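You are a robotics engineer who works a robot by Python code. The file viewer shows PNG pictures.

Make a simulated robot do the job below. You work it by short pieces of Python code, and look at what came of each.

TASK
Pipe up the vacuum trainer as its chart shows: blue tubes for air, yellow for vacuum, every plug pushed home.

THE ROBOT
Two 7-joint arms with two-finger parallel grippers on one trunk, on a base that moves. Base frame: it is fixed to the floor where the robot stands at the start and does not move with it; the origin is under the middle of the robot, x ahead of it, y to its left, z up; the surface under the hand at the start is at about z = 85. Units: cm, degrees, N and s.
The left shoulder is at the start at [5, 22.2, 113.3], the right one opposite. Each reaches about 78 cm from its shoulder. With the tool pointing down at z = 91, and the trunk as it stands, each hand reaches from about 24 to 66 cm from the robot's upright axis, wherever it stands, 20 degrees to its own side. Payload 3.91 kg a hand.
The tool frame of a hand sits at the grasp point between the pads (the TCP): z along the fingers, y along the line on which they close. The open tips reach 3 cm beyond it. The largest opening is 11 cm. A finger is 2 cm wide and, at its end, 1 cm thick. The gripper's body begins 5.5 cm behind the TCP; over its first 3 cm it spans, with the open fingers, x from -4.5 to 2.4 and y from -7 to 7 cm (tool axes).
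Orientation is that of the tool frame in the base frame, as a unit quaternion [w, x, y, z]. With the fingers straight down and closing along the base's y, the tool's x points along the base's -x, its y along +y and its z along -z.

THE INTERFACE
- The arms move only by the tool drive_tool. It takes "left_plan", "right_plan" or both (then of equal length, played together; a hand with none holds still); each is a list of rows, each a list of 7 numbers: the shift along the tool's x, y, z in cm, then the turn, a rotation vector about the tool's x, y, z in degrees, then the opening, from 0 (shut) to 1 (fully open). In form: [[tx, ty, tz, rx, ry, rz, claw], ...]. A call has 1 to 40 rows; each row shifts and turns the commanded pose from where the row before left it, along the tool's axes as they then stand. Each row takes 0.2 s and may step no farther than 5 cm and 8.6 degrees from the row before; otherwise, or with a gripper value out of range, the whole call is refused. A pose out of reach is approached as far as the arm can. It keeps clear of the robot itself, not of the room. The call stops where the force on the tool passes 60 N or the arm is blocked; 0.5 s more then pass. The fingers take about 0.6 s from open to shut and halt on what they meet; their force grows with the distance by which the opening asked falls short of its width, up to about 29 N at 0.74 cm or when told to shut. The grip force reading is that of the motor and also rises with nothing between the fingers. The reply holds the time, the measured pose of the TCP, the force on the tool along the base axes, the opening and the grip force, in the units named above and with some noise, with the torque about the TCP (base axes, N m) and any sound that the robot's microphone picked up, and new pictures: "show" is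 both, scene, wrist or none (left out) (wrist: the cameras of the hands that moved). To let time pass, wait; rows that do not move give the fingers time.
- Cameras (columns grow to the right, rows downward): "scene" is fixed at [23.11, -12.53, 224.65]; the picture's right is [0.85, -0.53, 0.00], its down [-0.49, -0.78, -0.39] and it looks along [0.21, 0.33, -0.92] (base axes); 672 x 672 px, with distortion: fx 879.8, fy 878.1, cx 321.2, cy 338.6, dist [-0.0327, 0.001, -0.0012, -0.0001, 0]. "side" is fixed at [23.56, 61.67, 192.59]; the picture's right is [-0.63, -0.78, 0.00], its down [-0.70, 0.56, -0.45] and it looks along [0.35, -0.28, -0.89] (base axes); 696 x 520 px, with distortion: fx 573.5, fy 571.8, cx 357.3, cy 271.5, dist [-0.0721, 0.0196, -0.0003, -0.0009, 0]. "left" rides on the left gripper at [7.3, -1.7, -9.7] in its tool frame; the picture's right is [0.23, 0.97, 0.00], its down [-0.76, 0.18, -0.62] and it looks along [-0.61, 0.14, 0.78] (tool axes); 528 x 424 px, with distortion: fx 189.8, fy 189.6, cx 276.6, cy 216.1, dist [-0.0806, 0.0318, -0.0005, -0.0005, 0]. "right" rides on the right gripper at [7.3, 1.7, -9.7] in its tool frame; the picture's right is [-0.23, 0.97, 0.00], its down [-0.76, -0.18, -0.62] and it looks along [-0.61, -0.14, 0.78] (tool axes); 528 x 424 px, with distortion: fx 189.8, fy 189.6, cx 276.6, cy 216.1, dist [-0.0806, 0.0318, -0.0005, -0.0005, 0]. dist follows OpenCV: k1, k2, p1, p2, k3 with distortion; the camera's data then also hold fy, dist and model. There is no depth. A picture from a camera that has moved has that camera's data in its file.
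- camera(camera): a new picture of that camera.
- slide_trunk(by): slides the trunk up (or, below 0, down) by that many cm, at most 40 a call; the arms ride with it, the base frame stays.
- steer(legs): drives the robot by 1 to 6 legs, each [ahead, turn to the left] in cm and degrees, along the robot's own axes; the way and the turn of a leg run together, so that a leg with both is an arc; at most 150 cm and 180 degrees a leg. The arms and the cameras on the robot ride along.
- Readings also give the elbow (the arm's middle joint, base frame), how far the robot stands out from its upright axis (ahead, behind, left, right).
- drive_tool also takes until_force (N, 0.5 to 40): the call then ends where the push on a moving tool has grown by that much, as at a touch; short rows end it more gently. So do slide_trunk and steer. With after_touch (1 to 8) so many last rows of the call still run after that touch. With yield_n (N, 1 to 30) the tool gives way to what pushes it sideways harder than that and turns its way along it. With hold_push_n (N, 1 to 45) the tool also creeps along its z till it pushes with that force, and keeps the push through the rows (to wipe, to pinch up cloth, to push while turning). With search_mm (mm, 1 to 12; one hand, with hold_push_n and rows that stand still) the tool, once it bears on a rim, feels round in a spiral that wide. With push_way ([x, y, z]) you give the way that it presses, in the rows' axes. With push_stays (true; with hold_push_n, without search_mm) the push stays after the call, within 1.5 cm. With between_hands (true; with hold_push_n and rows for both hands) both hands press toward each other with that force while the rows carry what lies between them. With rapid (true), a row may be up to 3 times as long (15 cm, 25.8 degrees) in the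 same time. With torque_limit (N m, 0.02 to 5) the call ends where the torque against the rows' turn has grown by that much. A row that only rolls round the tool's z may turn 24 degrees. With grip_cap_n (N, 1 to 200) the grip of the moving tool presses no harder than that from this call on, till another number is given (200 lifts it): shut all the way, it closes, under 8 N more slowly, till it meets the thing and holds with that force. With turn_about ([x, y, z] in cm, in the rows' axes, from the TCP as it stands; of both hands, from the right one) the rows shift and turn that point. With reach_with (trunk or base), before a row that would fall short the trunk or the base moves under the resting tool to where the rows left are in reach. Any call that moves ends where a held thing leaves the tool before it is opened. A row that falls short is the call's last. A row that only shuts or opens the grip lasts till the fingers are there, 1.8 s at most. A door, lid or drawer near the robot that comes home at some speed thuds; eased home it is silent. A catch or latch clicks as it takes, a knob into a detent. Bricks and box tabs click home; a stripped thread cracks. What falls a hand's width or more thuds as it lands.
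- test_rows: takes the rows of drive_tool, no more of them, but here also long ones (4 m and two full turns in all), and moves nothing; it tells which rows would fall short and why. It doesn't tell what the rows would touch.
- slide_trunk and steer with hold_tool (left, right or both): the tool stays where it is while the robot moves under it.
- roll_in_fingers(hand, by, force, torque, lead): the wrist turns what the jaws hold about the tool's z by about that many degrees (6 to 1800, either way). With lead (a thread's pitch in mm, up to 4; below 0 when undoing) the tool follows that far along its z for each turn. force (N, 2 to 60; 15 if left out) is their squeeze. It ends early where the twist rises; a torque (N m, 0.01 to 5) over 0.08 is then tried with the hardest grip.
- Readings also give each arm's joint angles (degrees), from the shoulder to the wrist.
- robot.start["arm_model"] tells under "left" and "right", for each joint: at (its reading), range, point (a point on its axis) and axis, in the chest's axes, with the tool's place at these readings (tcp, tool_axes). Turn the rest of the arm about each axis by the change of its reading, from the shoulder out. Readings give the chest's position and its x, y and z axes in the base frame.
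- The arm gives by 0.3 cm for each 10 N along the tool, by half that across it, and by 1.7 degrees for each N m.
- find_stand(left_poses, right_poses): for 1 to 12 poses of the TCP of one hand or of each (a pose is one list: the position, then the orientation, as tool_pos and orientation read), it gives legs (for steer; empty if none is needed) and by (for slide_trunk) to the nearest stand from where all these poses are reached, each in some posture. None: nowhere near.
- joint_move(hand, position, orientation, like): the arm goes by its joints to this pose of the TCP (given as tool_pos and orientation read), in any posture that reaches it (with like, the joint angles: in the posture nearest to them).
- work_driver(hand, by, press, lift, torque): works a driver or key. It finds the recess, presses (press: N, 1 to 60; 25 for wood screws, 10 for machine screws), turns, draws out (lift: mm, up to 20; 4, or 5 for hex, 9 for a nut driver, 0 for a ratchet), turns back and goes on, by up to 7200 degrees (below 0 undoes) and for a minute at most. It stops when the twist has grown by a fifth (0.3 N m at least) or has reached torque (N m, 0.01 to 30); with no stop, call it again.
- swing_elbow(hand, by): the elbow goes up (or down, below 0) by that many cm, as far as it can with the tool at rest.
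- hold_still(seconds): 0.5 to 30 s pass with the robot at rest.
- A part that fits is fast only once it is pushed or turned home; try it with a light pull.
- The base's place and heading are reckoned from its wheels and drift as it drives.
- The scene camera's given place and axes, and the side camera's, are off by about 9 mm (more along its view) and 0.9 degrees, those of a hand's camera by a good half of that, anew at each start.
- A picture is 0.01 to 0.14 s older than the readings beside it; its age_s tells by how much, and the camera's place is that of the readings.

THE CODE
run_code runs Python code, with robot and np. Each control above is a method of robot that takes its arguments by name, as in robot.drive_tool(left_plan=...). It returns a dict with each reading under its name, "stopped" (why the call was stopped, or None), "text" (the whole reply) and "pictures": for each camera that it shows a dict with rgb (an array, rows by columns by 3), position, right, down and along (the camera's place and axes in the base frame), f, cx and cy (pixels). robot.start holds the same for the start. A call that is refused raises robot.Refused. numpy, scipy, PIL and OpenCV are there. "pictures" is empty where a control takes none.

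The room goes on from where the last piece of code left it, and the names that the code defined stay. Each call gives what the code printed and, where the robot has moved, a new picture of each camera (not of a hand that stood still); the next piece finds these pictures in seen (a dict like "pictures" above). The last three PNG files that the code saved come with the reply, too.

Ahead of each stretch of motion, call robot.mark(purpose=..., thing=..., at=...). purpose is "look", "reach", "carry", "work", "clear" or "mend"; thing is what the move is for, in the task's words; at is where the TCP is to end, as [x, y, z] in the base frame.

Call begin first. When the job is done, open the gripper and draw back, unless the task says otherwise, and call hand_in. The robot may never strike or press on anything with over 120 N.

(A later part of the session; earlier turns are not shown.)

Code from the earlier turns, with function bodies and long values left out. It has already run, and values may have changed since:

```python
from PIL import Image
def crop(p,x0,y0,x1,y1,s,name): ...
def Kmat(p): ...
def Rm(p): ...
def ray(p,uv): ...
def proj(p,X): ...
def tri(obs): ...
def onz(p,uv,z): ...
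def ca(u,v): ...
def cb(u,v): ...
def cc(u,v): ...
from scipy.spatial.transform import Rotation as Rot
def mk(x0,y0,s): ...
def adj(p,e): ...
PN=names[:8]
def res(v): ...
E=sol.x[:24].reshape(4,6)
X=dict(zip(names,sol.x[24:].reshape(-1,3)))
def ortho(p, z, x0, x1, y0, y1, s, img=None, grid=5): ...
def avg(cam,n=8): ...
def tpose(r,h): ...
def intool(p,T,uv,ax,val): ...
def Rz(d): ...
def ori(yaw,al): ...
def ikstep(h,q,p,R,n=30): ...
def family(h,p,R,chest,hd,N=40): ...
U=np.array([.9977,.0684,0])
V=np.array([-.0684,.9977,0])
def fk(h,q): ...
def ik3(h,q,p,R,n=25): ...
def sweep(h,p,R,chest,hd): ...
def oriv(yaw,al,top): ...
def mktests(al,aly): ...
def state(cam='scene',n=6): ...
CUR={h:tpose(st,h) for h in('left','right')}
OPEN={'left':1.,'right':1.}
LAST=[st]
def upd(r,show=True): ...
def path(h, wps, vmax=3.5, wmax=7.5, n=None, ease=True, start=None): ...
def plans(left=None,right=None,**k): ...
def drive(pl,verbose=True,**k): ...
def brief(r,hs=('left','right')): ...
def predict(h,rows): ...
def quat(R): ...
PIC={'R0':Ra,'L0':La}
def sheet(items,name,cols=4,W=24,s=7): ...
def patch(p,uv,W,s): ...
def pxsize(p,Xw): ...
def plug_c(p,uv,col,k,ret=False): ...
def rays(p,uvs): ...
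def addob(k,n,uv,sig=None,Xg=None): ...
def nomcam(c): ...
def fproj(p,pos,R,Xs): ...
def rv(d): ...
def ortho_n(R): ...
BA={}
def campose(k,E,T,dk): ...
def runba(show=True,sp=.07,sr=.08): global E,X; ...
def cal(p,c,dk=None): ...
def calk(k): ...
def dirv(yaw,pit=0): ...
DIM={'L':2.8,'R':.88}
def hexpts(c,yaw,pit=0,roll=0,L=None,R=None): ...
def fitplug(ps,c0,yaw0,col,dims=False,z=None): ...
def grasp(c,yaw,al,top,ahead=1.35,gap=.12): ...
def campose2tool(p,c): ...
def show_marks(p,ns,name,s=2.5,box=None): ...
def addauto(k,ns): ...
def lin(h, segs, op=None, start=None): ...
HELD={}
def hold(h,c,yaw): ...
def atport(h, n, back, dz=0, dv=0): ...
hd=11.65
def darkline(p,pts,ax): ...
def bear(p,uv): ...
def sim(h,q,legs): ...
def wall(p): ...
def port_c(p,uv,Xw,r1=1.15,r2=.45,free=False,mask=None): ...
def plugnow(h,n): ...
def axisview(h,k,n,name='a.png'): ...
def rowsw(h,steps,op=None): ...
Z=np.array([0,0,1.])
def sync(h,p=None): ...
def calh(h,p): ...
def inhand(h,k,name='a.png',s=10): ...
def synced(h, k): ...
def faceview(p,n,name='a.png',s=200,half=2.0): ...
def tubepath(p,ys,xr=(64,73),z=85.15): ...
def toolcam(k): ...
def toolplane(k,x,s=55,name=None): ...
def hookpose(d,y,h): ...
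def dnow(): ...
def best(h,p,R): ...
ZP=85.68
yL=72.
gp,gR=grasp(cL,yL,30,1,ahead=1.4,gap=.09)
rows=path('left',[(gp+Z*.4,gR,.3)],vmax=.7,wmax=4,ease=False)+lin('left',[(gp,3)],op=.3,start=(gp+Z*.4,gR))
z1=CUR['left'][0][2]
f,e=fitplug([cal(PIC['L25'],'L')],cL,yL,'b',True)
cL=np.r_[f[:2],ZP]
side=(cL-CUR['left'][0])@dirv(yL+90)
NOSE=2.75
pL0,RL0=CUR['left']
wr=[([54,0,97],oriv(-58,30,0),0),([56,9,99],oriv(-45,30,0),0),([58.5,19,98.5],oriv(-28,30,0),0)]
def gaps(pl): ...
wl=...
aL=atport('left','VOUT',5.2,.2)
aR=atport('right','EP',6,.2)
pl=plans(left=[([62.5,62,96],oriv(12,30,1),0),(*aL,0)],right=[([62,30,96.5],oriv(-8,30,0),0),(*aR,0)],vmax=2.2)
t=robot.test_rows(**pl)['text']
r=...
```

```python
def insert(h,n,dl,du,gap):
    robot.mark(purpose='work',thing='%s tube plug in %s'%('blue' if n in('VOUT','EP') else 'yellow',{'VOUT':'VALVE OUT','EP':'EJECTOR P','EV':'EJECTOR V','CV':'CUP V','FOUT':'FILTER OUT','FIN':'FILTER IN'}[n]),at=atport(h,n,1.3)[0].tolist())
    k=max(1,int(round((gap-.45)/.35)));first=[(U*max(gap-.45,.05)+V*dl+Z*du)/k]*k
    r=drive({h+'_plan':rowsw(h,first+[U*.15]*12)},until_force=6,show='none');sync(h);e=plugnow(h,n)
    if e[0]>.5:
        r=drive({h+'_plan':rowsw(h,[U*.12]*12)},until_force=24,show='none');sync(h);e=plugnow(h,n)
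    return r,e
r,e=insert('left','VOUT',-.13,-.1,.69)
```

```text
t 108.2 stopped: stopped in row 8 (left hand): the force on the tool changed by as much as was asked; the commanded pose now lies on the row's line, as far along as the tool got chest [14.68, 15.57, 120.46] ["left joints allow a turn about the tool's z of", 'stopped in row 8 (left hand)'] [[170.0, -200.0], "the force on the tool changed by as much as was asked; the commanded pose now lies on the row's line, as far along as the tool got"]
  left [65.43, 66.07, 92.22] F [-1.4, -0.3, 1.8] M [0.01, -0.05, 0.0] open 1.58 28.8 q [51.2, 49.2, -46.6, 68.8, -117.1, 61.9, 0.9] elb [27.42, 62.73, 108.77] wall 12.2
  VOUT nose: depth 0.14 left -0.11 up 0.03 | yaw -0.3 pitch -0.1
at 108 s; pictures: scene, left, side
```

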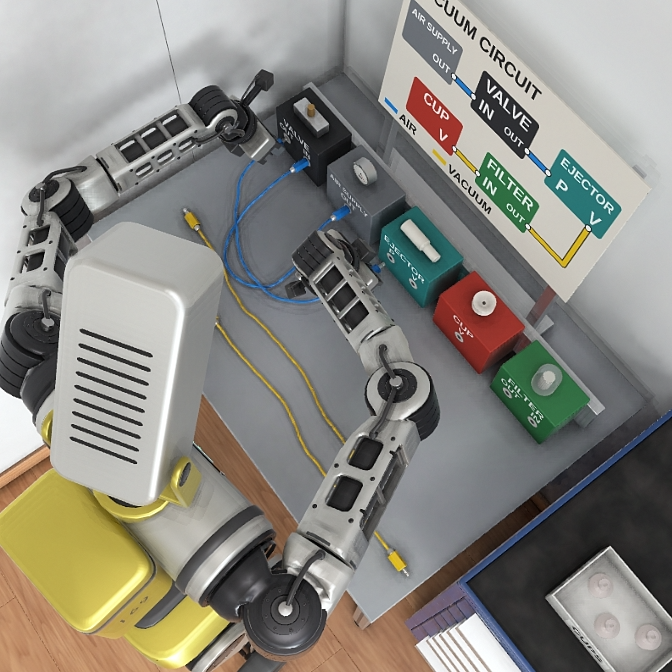

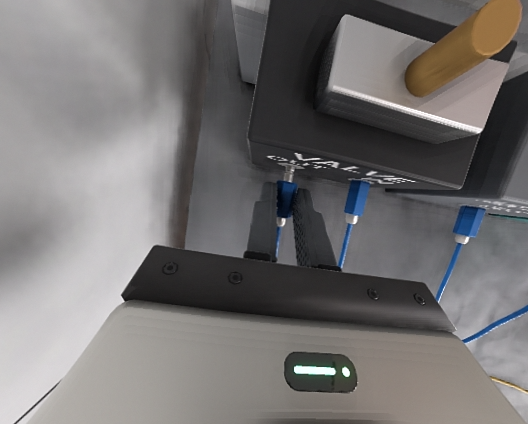

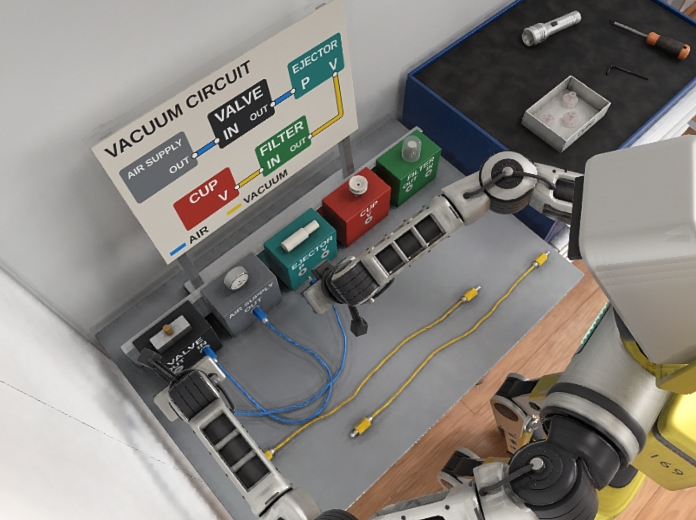

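```python
r=drive({'left_plan':rowsw('left',[Z*.1,Z*.04+U*.1]+[U*.15]*8)},until_force=7,show='none');sync('left');e=plugnow('left','VOUT')
if e[0]>.5:
    r=drive({'left_plan':rowsw('left',[U*.12]*12)},until_force=24,show='none');sync('left');e=plugnow('left','VOUT')
```

```text
t 110.7 stopped: stopped in row 10 (left hand): the force on the tool changed by as much as was asked; the commanded pose now lies on the row's line, as far along as the tool got chest [14.67, 15.58, 120.46] ["left joints allow a turn about the tool's z of", 'stopped in row 10 (left hand)'] [[170.0, -200.0], "the force on the tool changed by as much as was asked; the commanded pose now lies on the row's line, as far along as the tool got"]
  left [66.16, 66.06, 92.31] F [-2.1, 2.3, 1.2] M [0.02, 0.0, 0.05] open 1.58 29.0 q [52.5, 47.7, -46.9, 66.4, -117.4, 62.0, 0.0] elb [27.91, 62.26, 108.85] wall 12.7
  VOUT nose: depth 0.93 left -0.14 up 0.11 | yaw -0.2 pitch -0.1
t 113.3 stopped: None chest [14.48, 15.52, 120.46] ["left joints allow a turn about the tool's z of", 'heard'] [[170.0, -200.0], 'snap']
  left [66.68, 66.15, 92.1] F [-20.7, -2.4, 5.7] M [-0.1, 0.31, 0.0] open 1.58 29.6 q [54.4, 45.6, -47.4, 62.7, -117.2, 63.1, -1.7] elb [29.05, 62.11, 108.71] wall 12.9
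  VOUT nose: depth 1.34 left -0.15 up -0.00 | yaw -0.3 pitch -1.1
at 113 s; pictures: scene, left, side
```

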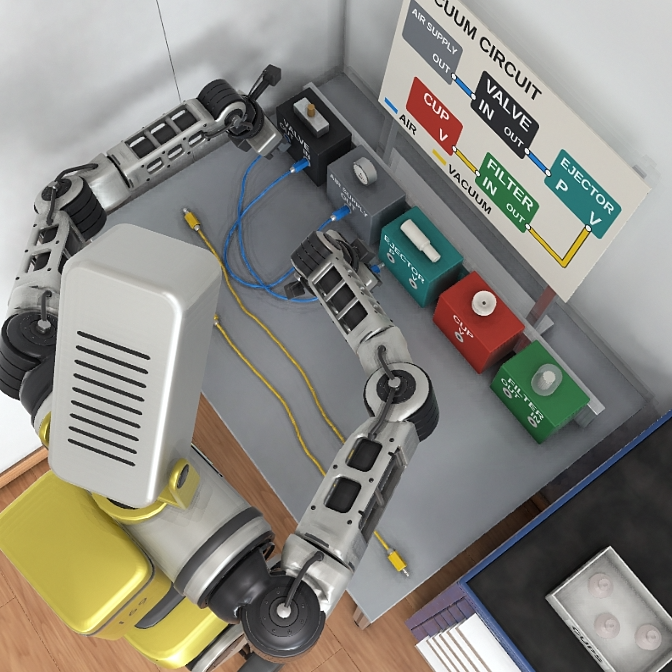

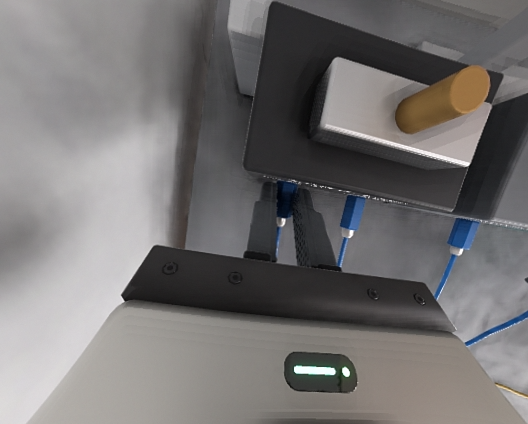

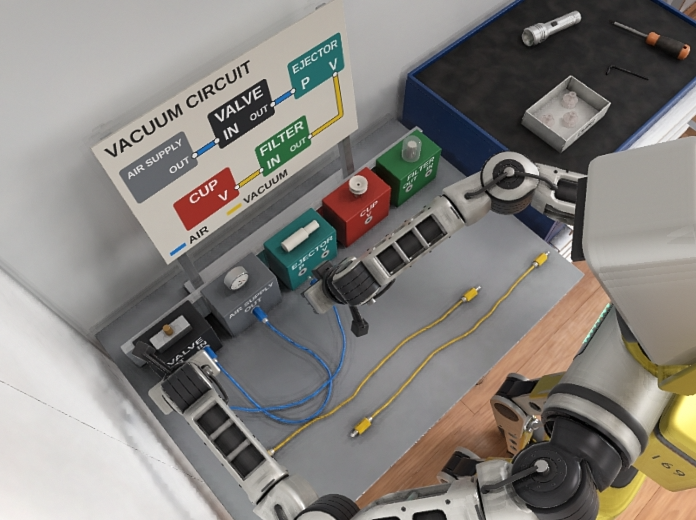

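```python
def pull(h,n,F=None):
    F=np.array(LAST[0][h+'_contact_force'])@U if F is None else F
    d=(-F+5)/25.
    k=max(2,int(np.ceil(d/.25)));r=drive({h+'_plan':rowsw(h,[-U*d/k]*k+[U*0]*3)},show='none');sync(h);return r,plugnow(h,n)
r,e=pull('left','VOUT');synced('left','L29');axisview('left','L29','VOUT');
```

```text
t 115.0 stopped: None chest [14.65, 15.68, 120.36] ['left_mean force', 'right_mean force', "left joints allow a turn about the tool's z of"] [[2.97, 1.77, -0.53], [0.17, -0.34, -0.24], [170.0, -200.0]]
  left [66.57, 66.07, 92.25] F [3.1, 1.4, -0.4] M [0.04, -0.02, 0.08] open 1.58 29.0 q [53.1, 46.9, -47.2, 65.3, -117.7, 61.8, -0.2] elb [28.58, 62.35, 108.46] wall 12.6
  VOUT nose: depth 1.36 left -0.12 up 0.11 | yaw -0.1 pitch 0.0
at 115 s; pictures: scene, side, a.png
```

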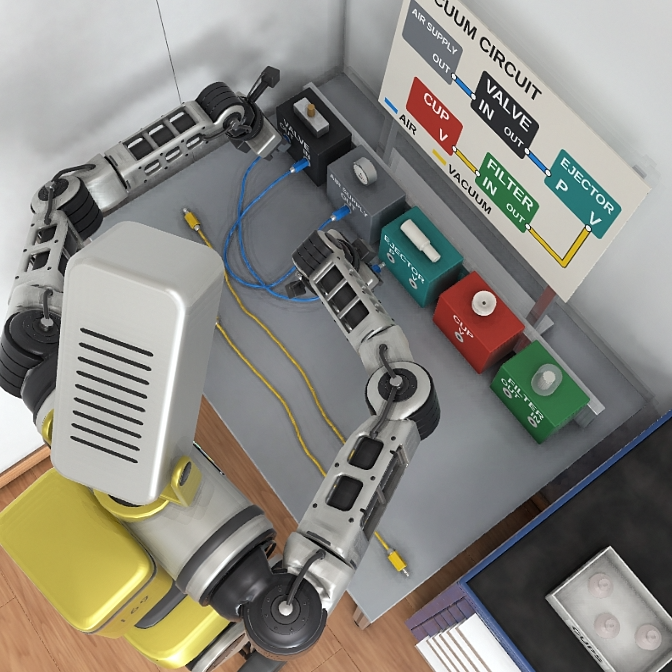

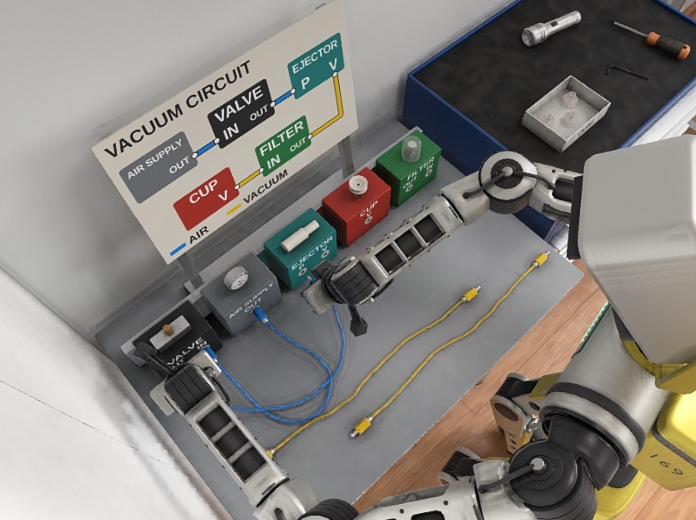

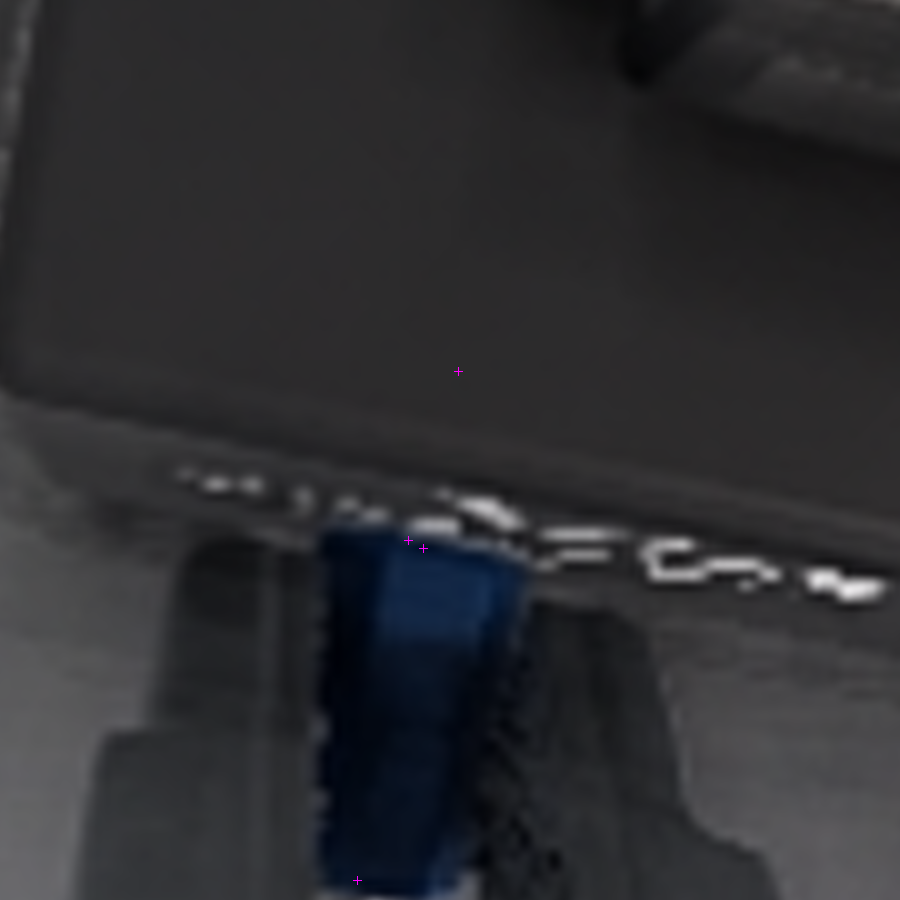

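```python
robot.mark(purpose='clear',thing='blue tube plug in VALVE OUT',at=CUR['left'][0].tolist())
r=drive({'left_plan':[[0,0,0,0,0,0,.3]]},show='none')
synced('right','R30');plugnow('right','EP');addauto('R30',['CV','FOUT','FIN']);runba(False);print(BA['R30'],E[2])
p=calk('R30');print('EP seen',port_c(p,proj(p,X['EP']),X['EP'],mask=lambda g:g[:,0]<=285),proj(p,X['EP']))
Image.fromarray(np.hstack([faceview(p,'EP',None,160),faceview(p,'CV',None,160)])).save('a.png');inhand('right','R30','b.png');
```

```text
t 116.0 stopped: None chest [14.61, 15.67, 120.36] ['left_mean force', 'right_mean force', "left joints allow a turn about the tool's z of"] [[-0.23, 0.11, 0.15], [0.06, -0.13, -0.61], [170.0, -200.0]]
  left [66.58, 66.06, 92.23] F [-0.1, -0.1, -0.2] M [-0.02, -0.06, -0.02] open 3.26 0.1 q [53.2, 46.8, -47.2, 65.1, -117.7, 61.8, -0.3] elb [28.58, 62.35, 108.46] wall 12.6
  EP nose: depth -1.57 left -0.19 up 0.00 | yaw -0.3 pitch 0.1
R30 CV [-0.81  1.41] 22.3; R30 FOUT [-0.6   1.47] 22.5; R30 FIN [-0.73  1.47] 21.9; 
[-0.    0.06 -0.09  0.05  0.03 -0.01] [ 0.12 -0.06 -0.71 -0.09 -0.42 -0.26]
EP seen (array([287.01, 213.48]), array([1.15, 0.45]), np.float64(20.91728559934473)) [286.53 213.23]
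at 116 s; pictures: scene, left, side, a.png, b.png
```

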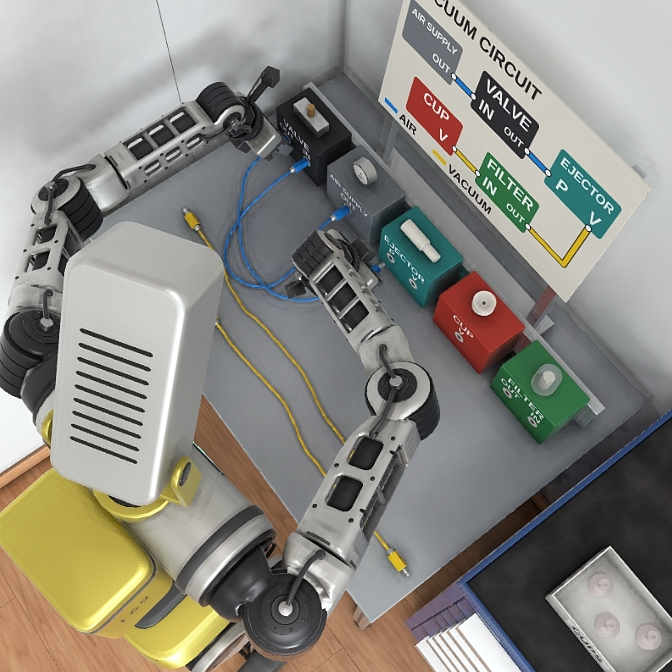

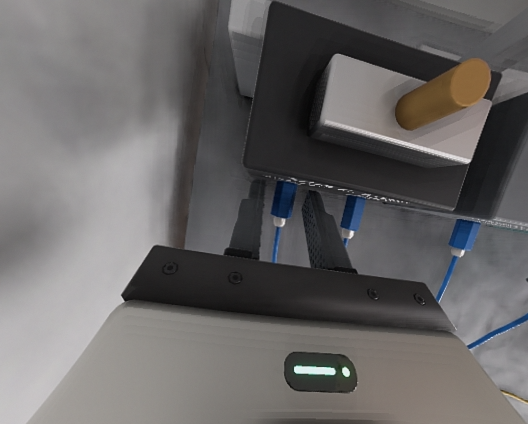

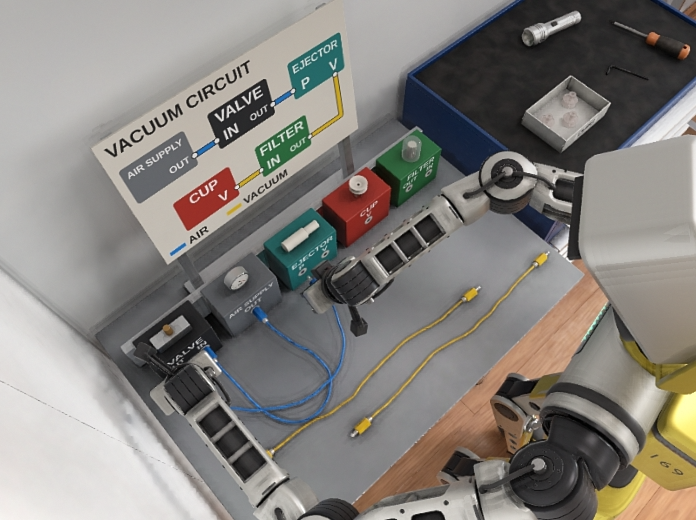

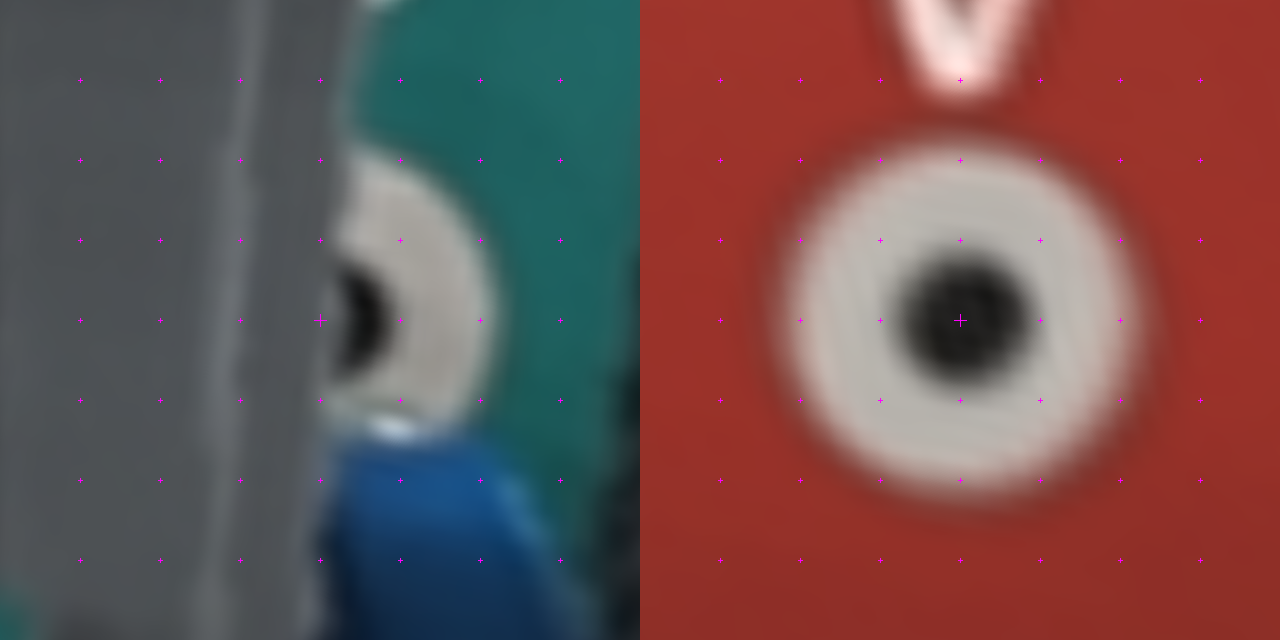

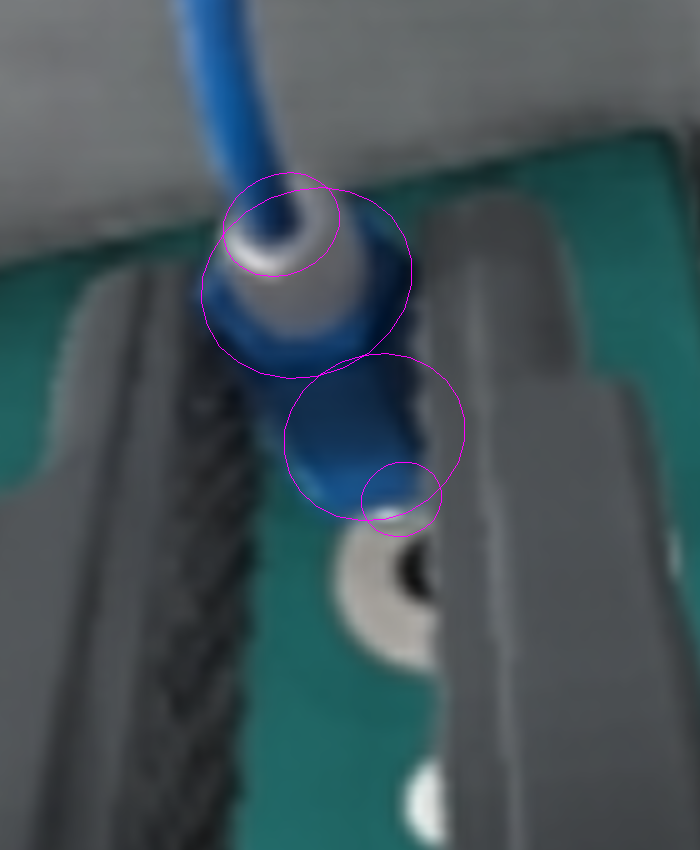

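```python
r,e=insert('right','EP',.17,.12,1.55)
```

```text
t 118.5 stopped: stopped in row 10 (right hand): the force on the tool changed by as much as was asked; the commanded pose now lies on the row's line, as far along as the tool got chest [14.61, 15.66, 120.36] ["right joints allow a turn about the tool's z of", 'stopped in row 10 (right hand)'] [[280.0, -80.0], "the force on the tool changed by as much as was asked; the commanded pose now lies on the row's line, as far along as the tool got"]
  right [66.65, 36.06, 92.14] F [0.1, -0.2, 1.6] M [0.0, -0.02, -0.02] open 1.57 29.8 q [84.8, -13.3, -109.7, 54.4, -115.0, 67.8, -92.3] elb [50.04, 9.04, 117.0] wall 67.1
  EP nose: depth 0.04 left -0.07 up 0.05 | yaw -0.4 pitch 0.0
at 118 s; pictures: scene, right, side
```

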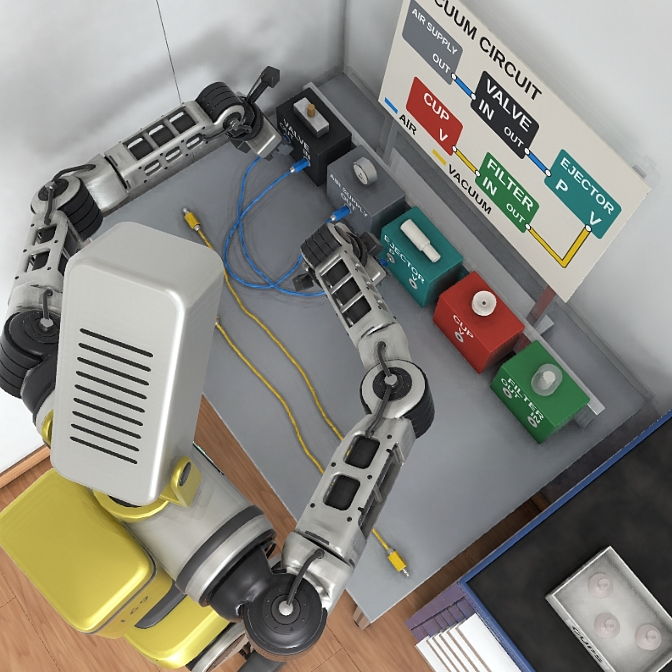

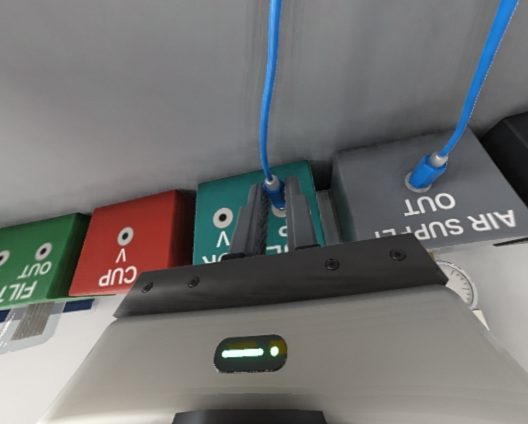

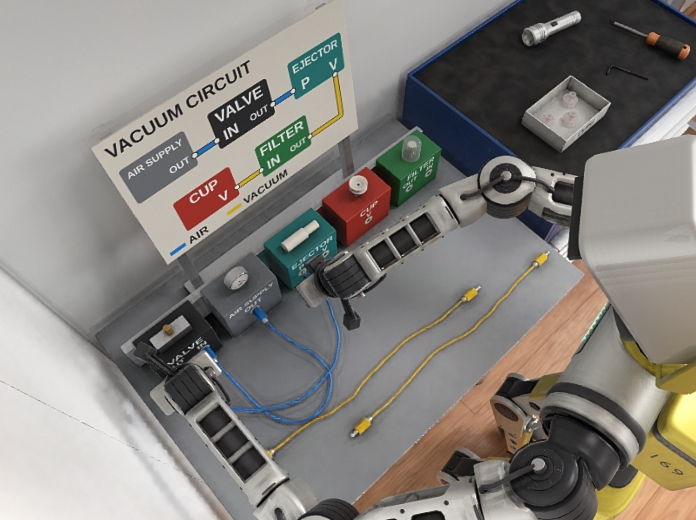

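```python
synced('right','R31');addauto('R31',['EV','CV','FOUT']);runba(False);print(BA['R31']);plugnow('right','EP')
p=calk('R31');Image.fromarray(np.hstack([faceview(p,'EP',None,160),faceview(p,'EV',None,160)])).save('a.png')
```

```text
R31 EV [-1.44  0.24] 26.3; R31 CV [-0.99  0.33] 23.8; R31 FOUT [-0.72  0.29] 22.6; 
[ 0.    0.11 -0.    0.02  0.   -0.  ]
  EP nose: depth 0.04 left -0.06 up 0.06 | yaw -0.4 pitch 0.0
at 118 s; pictures: a.png
```

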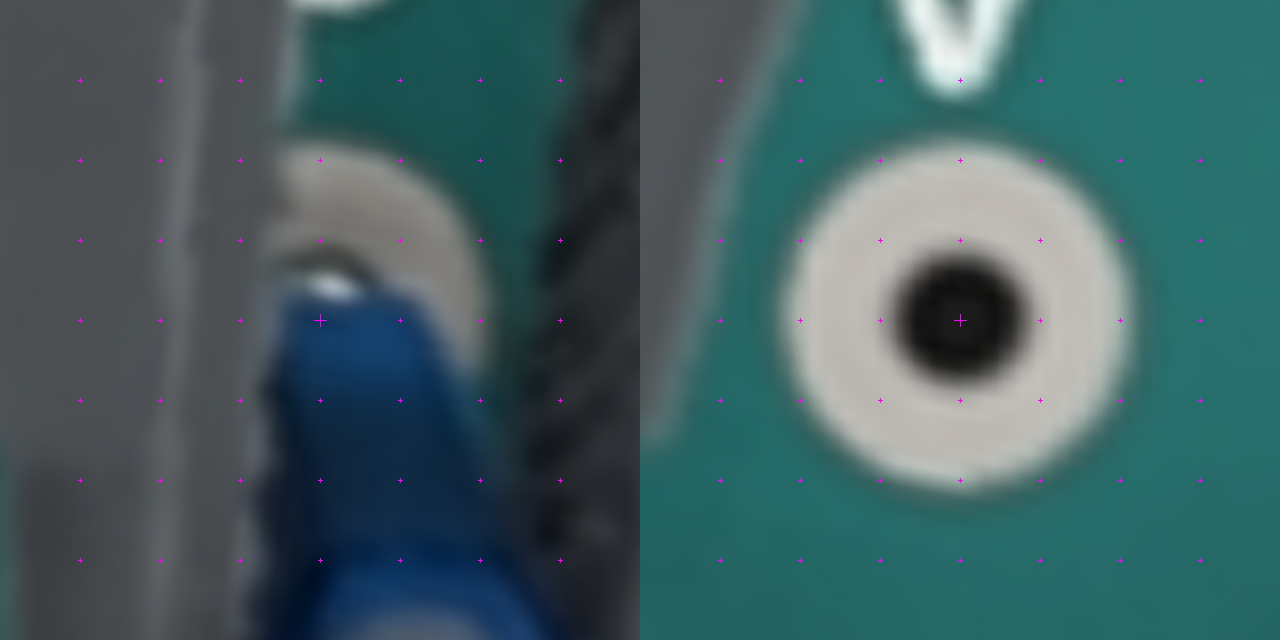

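```python
r=drive({'right_plan':rowsw('right',[Z*.09,Z*.02+U*.1]+[U*.15]*8)},until_force=7,show='none');sync('right');e=plugnow('right','EP')
if e[0]>.5:
    r=drive({'right_plan':rowsw('right',[U*.12]*12)},until_force=24,show='none');sync('right');e=plugnow('right','EP')
    if 'heard' in r: r,e=pull('right','EP')
```

```text
t 120.6 stopped: stopped in row 8 (right hand): the force on the tool changed by as much as was asked; the commanded pose now lies on the row's line, as far along as the tool got chest [14.61, 15.66, 120.36] ["right joints allow a turn about the tool's z of", 'stopped in row 8 (right hand)'] [[280.0, -80.0], "the force on the tool changed by as much as was asked; the commanded pose now lies on the row's line, as far along as the tool got"]
  right [67.35, 36.18, 92.11] F [-1.3, -2.0, -2.1] M [-0.06, 0.15, -0.09] open 1.57 29.3 q [84.5, -14.0, -109.3, 51.7, -113.9, 67.5, -94.8] elb [49.7, 9.25, 116.88] wall 66.9
  EP nose: depth 0.68 left 0.06 up -0.02 | yaw -0.2 pitch -0.6
t 123.2 stopped: None chest [14.54, 15.48, 120.44] ["right joints allow a turn about the tool's z of", 'heard'] [[280.0, -70.0], 'snap']
  right [67.75, 36.14, 92.13] F [-14.0, -7.4, 0.6] M [-0.17, 0.3, -0.19] open 1.57 29.2 q [83.9, -14.9, -108.9, 48.2, -112.9, 67.0, -97.6] elb [49.53, 9.88, 116.76] wall 66.3
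  EP nose: depth 1.18 left -0.02 up -0.04 | yaw -0.4 pitch -1.0
t 124.7 stopped: None chest [14.65, 15.54, 120.47] ['left_mean force', 'right_mean force', "right joints allow a turn about the tool's z of"] [[0.33, -0.04, 0.07], [-2.19, -2.62, 1.2], [280.0, -80.0]]
  right [67.72, 36.12, 92.08] F [-2.1, -3.0, 1.3] M [-0.06, 0.02, -0.05] open 1.57 29.4 q [84.2, -14.3, -109.4, 50.1, -114.0, 66.7, -95.8] elb [49.89, 9.54, 116.64] wall 66.6
  EP nose: depth 1.19 left -0.03 up -0.07 | yaw -0.3 pitch -0.2
at 125 s; pictures: scene, right, side
```

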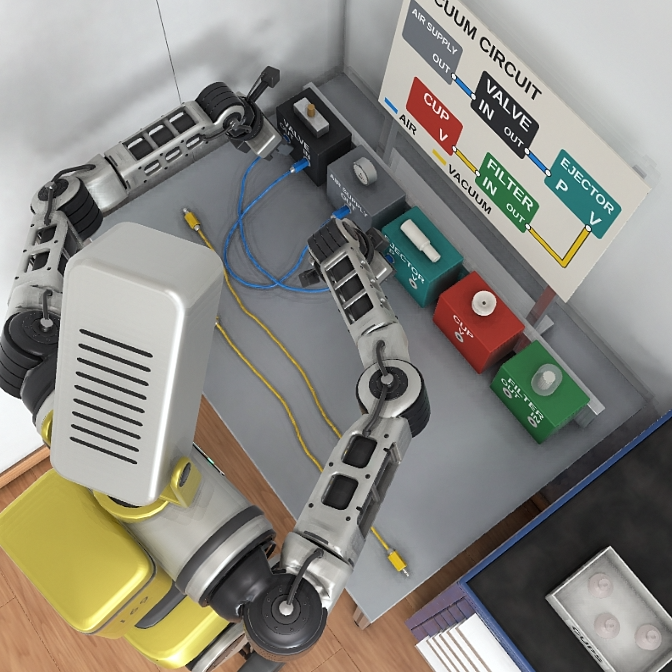

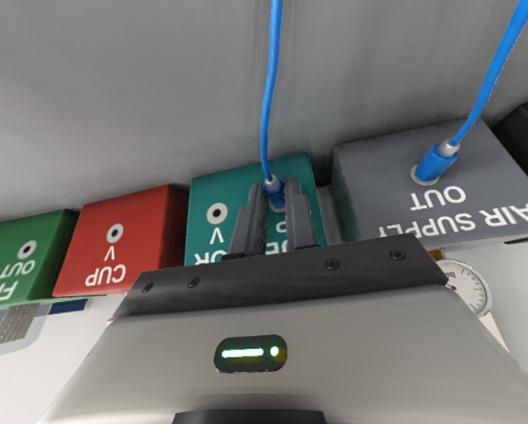

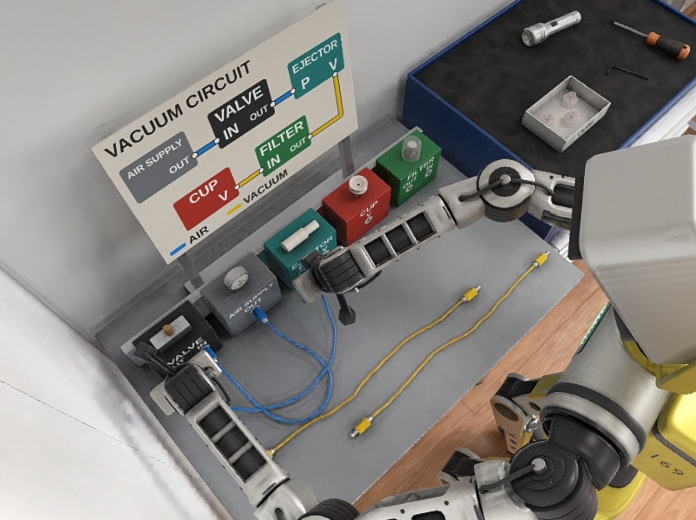

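```python
r=drive({'right_plan':rowsw('right',[U*.25]*3+[U*.12]*6)},until_force=20,show='none');sync('right');e=plugnow('right','EP')
F=np.array(r['right_contact_force'])@U;d=(-F+5)/15.5;k=int(np.ceil(d/.3))
r=drive({'right_plan':rowsw('right',[-U*d/k]*k+[U*0]*3)},show='none');synced('right','R32');plugnow('right','EP')
Sn=cal(avg('scene'),'S');Dn=cal(avg('side'),'D');inhand('right','R32')
Image.fromarray(np.vstack([ortho(Sn,89.66,60,74,28,72,28),ortho(Dn,89.66,60,74,28,72,28)])).save('b.png')
```

```text
t 126.7 stopped: stopped in row 7 (right hand): the force on the tool changed by as much as was asked; the commanded pose now lies on the row's line, as far along as the tool got chest [14.64, 15.55, 120.47] ["right joints allow a turn about the tool's z of", 'stopped in row 7 (right hand)'] [[280.0, -80.0], "the force on the tool changed by as much as was asked; the commanded pose now lies on the row's line, as far along as the tool got"]
  right [67.74, 36.16, 92.1] F [-4.6, -2.8, 2.5] M [-0.04, 0.06, -0.1] open 1.57 28.6 q [84.0, -14.8, -109.1, 48.9, -113.2, 67.1, -96.8] elb [49.84, 9.77, 116.65] wall 66.4
  EP nose: depth 1.20 left 0.02 up 0.00 | yaw -0.5 pitch -0.8
t 127.9 stopped: None chest [14.78, 15.6, 120.58] ['left_mean force', 'right_mean force', "right joints allow a turn about the tool's z of"] [[0.09, 0.03, 0.24], [4.99, 0.34, -3.32], [280.0, -80.0]]
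  right [67.78, 36.11, 92.15] F [5.7, 0.4, -3.1] M [-0.02, 0.04, 0.01] open 1.57 28.6 q [84.4, -14.0, -109.6, 51.1, -114.4, 66.6, -94.9] elb [49.57, 9.49, 117.18] wall 66.7
  EP nose: depth 1.27 left -0.03 up 0.06 | yaw -0.3 pitch 0.1
at 128 s; pictures: scene, side, a.png, b.png
```

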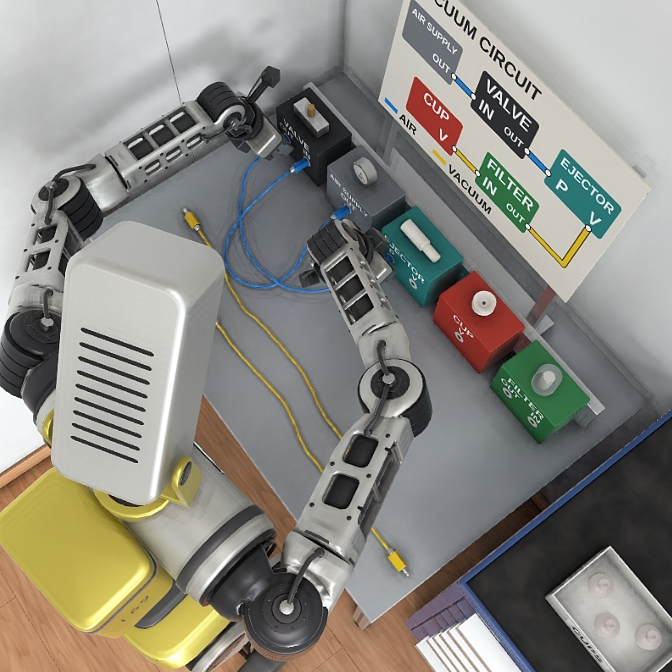

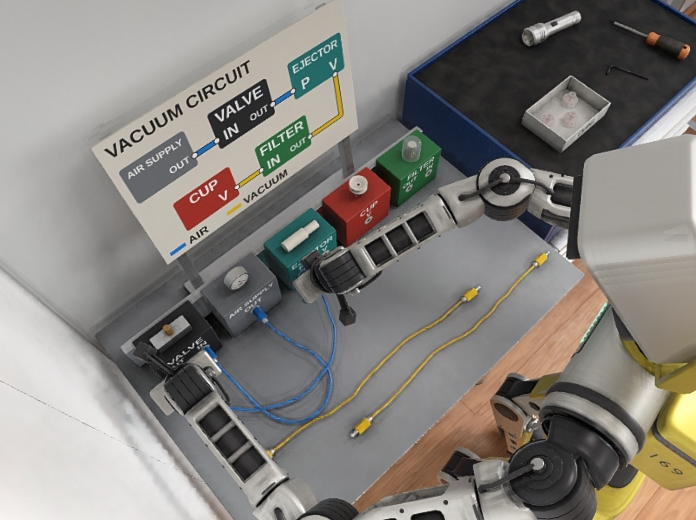

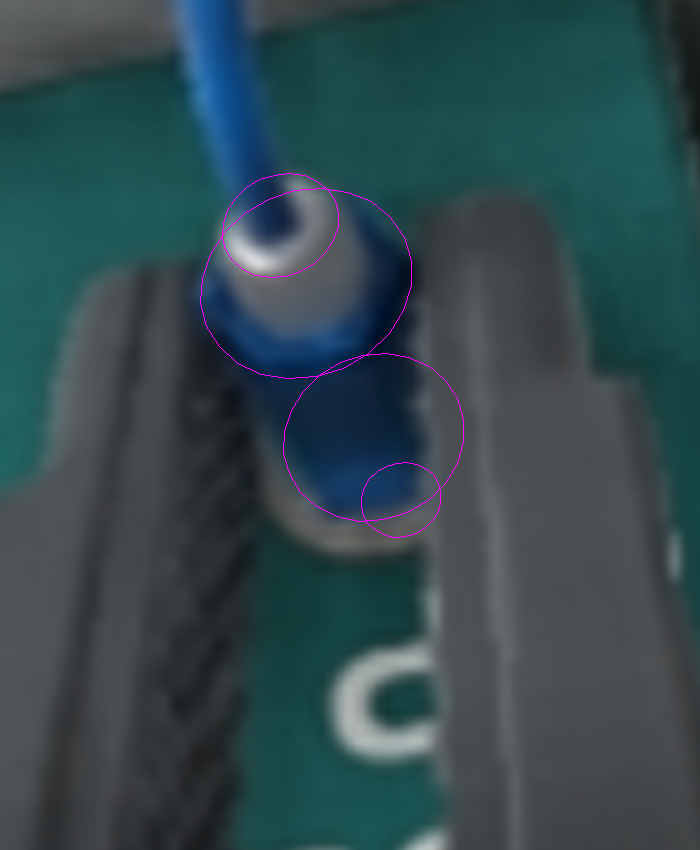

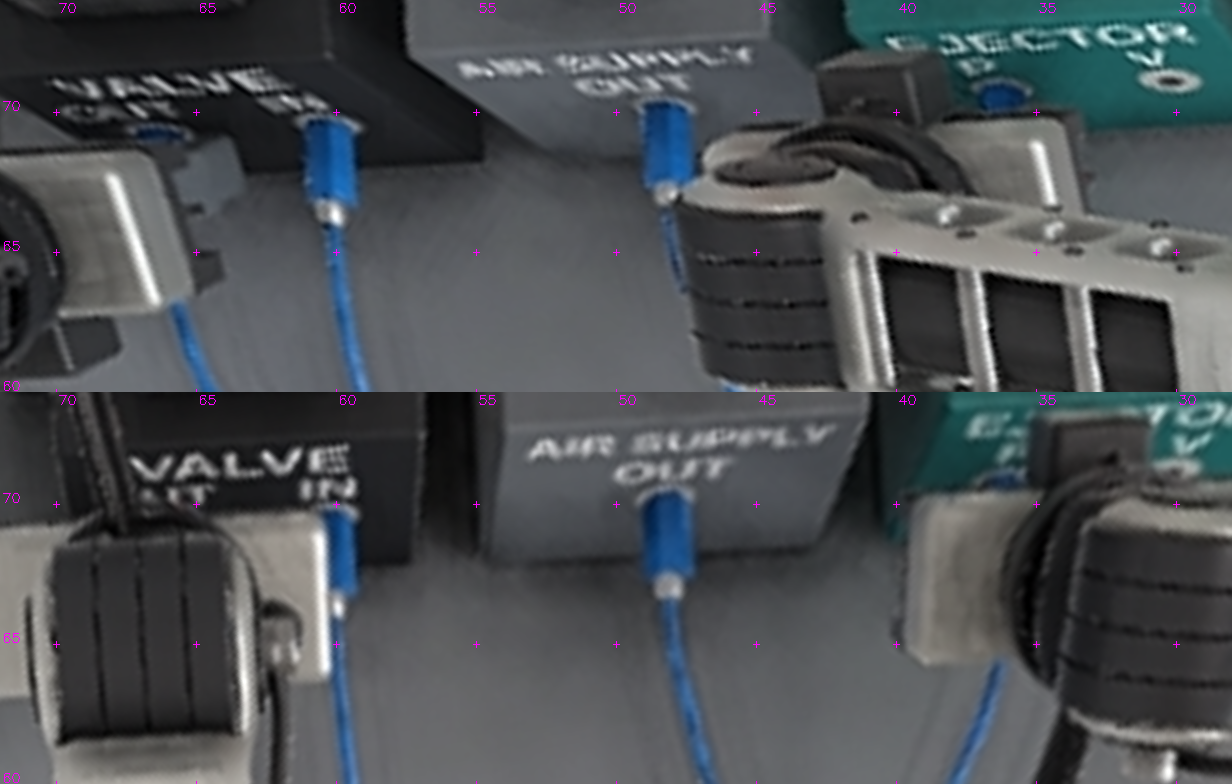

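```python
ch=np.array(LAST[0]['chest position']);fw=dirv(hd)
def softbest(h,p,R,c,hd_):
    f=[a for a in sweep(h,p,R,c,hd_) if a[1][4]>-142 and a[1][5]<103]
    if not f: return 'none'
    a=f[0];return 'j3 %d m %d wall %.1f j2 %d j4 %d'%(a[1][2],a[0],wall(a[2]),a[1][1],a[1][3])
for back,dz,dh in [(0,0,0),(0,3,0),(6,0,0),(6,3,0),(5,0,-6)]:
  for al in (25,):
    c=ch-fw*back+Z*dz;print('back',back,'dz',dz,'dh',dh,'al',al)
    o=lambda n,b:X[n]-U*(b+1.1)+Z*2.6
    for h,n,p,R in [('left','y1L+4',grasp(X['y1L'],88,al,0,1.1)[0]+Z*4,oriv(88,al,0)),('left','y1L',*grasp(X['y1L'],88,al,0,1.1)),('left','y1 mid',[47,50,96],oriv(60,al,0)),('left','y2L+4',grasp(X['y2L'],94,al,0,1.1)[0]+Z*4,oriv(94,al,0)),('left','EV',o('EV',1.3),oriv(3,al,0)),('left','CV',o('CV',1.3),oriv(3,al,0)),
        ('right','y1R+4',grasp(X['y1R'],-90,al,0,1.1)[0]+Z*4,oriv(-90,al,0)),('right','y2R+4',grasp(X['y2R'],-85,al,0,1.1)[0]+Z*4,oriv(-85,al,0)),('right','FOUT',o('FOUT',1.3),oriv(3,al,0))]:
        print('    ',h,n,softbest(h,p,R,c,hd+dh))
```

```text
back 0 dz 0 dh 0 al 25
     left y1L+4 j3 -45 m 12 wall 9.1 j2 61 j4 109
     left y1L j3 -45 m 17 wall 9.9 j2 58 j4 106
     left y1 mid j3 -75 m 13 wall 9.2 j2 59 j4 128
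     left y2L+4 j3 -105 m 12 wall 11.9 j2 48 j4 130
     left EV j3 -75 m 29 wall 25.7 j2 15 j4 79
     left CV j3 -30 m -8 wall 45.4 j2 -22 j4 64
     right y1R+4 j3 -105 m 14 wall 82.4 j2 16 j4 111
     right y2R+4 j3 -120 m 2 wall 99.0 j2 51 j4 141
     right FOUT j3 -60 m 25 wall 94.8 j2 40 j4 99
back 0 dz 3 dh 0 al 25
     left y1L+4 j3 -45 m 15 wall 9.7 j2 59 j4 106
     left y1L j3 -60 m 24 wall 9.4 j2 60 j4 102
     left y1 mid j3 -75 m 16 wall 9.5 j2 58 j4 126
     left y2L+4 j3 -105 m 14 wall 12.2 j2 48 j4 127
     left EV j3 -75 m 26 wall 26.3 j2 14 j4 76
     left CV j3 -30 m -7 wall 45.4 j2 -22 j4 60
     right y1R+4 j3 -105 m 14 wall 82.4 j2 16 j4 108
     right y2R+4 j3 -120 m 5 wall 98.7 j2 50 j4 138
     right FOUT j3 -60 m 22 wall 94.4 j2 39 j4 97
back 6 dz 0 dh 0 al 25
     left y1L+4 j3 -60 m 17 wall 11.1 j2 55 j4 94
     left y1L j3 -60 m 21 wall 11.9 j2 53 j4 91
     left y1 mid j3 -75 m 16 wall 11.6 j2 53 j4 114
     left y2L+4 j3 -105 m 16 wall 14.0 j2 45 j4 118
     left EV j3 -60 m 22 wall 31.8 j2 5 j4 58
     left CV j3 -75 m 9 wall 41.5 j2 -13 j4 38
     right y1R+4 j3 -105 m 15 wall 82.7 j2 15 j4 99
     right y2R+4 j3 -105 m 13 wall 100.0 j2 52 j4 130
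     right FOUT j3 -60 m 26 wall 92.0 j2 32 j4 82
back 6 dz 3 dh 0 al 25
     left y1L+4 j3 -60 m 20 wall 11.7 j2 54 j4 92
     left y1L j3 -60 m 24 wall 12.5 j2 51 j4 87
     left y1 mid j3 -60 m 13 wall 13.1 j2 49 j4 112
     left y2L+4 j3 -105 m 18 wall 14.3 j2 44 j4 115
     left EV j3 -75 m 29 wall 31.1 j2 6 j4 54
     left CV j3 -75 m 7 wall 42.7 j2 -15 j4 32
     right y1R+4 j3 -105 m 16 wall 82.5 j2 15 j4 96
     right y2R+4 j3 -105 m 14 wall 99.7 j2 51 j4 127
     right FOUT j3 -60 m 24 wall 91.6 j2 31 j4 80
back 5 dz 0 dh -6 al 25
     left y1L+4 j3 -45 m 16 wall 10.2 j2 64 j4 102
     left y1L j3 -45 m 20 wall 10.9 j2 61 j4 99
     left y1 mid j3 -60 m 12 wall 11.0 j2 61 j4 122
     left y2L+4 j3 -105 m 15 wall 13.0 j2 54 j4 125
     left EV j3 -60 m 22 wall 29.0 j2 16 j4 71
     left CV j3 -75 m 22 wall 37.9 j2 0 j4 55
     right y1R+4 j3 -105 m 15 wall 82.7 j2 8 j4 95
     right y2R+4 j3 -105 m 12 wall 100.0 j2 44 j4 127
     right FOUT j3 -60 m 24 wall 91.0 j2 24 j4 78
at 128 s; pictures: none, as the robot has not moved
```

```python
sync('left');sync('right');OPEN['right']=.3
pl=plans(left=[(CUR['left'][0]-U*1+Z*3,CUR['left'][1],.3),(CUR['left'][0]-U*1.5-V*1.5+Z*7,CUR['left'][1],.32)],right=[(CUR['right'][0]-U*1+Z*3,CUR['right'][1],.3),(CUR['right'][0]-U*1.5-V*2+Z*7,CUR['right'][1],.32)],vmax=2.5)
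for h in CUR: pl[h+'_plan']=[[0,0,0,0,0,0,.3]]+pl[h+'_plan'];predict(h,pl[h+'_plan'])
robot.mark(purpose='clear',thing='blue tube plugs',at=(CUR['right'][0]-U*1.5+Z*7).tolist())
r=drive(pl,show='none');synced('left','L33');synced('right','R33')
robot.mark(purpose='reach',thing='yellow tube',at=[47,62.5,88.2])
r=robot.steer(legs=[[-5.5,-3]]);upd(r,False);brief(r);print(r['robot x, y, heading']);synced('left','L34');synced('right','R34')
Image.fromarray(np.hstack([show_marks(cal(PIC['L34'],'L'),PN+['y1L','y2L'],None,1.5),show_marks(cal(PIC['R34'],'R'),PN+['y1R','y2R'],None,1.5)])).save('a.png')
Sn=cal(avg('scene'),'S');Dn=cal(avg('side'),'D');Image.fromarray(np.vstack([ortho(Sn,89.66,60,74,28,72,28),ortho(Dn,89.66,60,74,28,72,28)])).save('b.png')
```

```text
left pred q [  56.   52.  -46.   77. -117.   71.    7.] elbow [ 27.  64. 111.] min wall 11.0 min z 108.7 maxerr 0.01
right pred q [  94.   -6. -106.   67. -111.   74.  -91.] elbow [ 52.   6. 122.] min wall 66.9 min z 117.1 maxerr 0.01
t 130.8 stopped: None chest [14.56, 15.64, 120.54] ["left joints allow a turn about the tool's z of", "right joints allow a turn about the tool's z of"] [[180.0, -190.0], [280.0, -80.0]]
  left [65.12, 64.61, 98.96] F [-0.6, 0.4, -0.1] M [0.0, -0.01, 0.0] open 3.47 0.1 q [56.6, 51.9, -45.9, 77.2, -117.1, 71.0, 6.8] elb [27.03, 63.84, 111.06] wall 11.1
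  right [65.98, 33.96, 99.39] F [0.3, 0.5, -0.2] M [0.03, -0.01, -0.03] open 3.47 0.1 q [94.1, -6.0, -105.6, 68.3, -111.1, 74.1, -90.6] elb [51.65, 5.52, 121.85] wall 70.7
t 132.2 stopped: None chest [9.4, 14.64, 120.34] [] []
  left [62.5, 60.76, 98.99] F [-0.4, 0.0, 0.7] M [0.02, 0.02, 0.03] open 3.47 0.1 q [56.6, 51.8, -45.9, 77.1, -117.1, 70.9, 6.7] elb [24.27, 62.16, 110.91] wall 12.6
  right [61.62, 30.25, 99.2] F [0.7, 0.6, -0.8] M [0.0, 0.01, 0.02] open 3.47 0.0 q [94.0, -6.0, -105.7, 68.3, -111.1, 74.1, -90.6] elb [46.06, 2.86, 122.14] wall 73.1
[9.53, 14.87, 8.7]
at 132 s; pictures: scene, right, left, side, a.png, b.png
```

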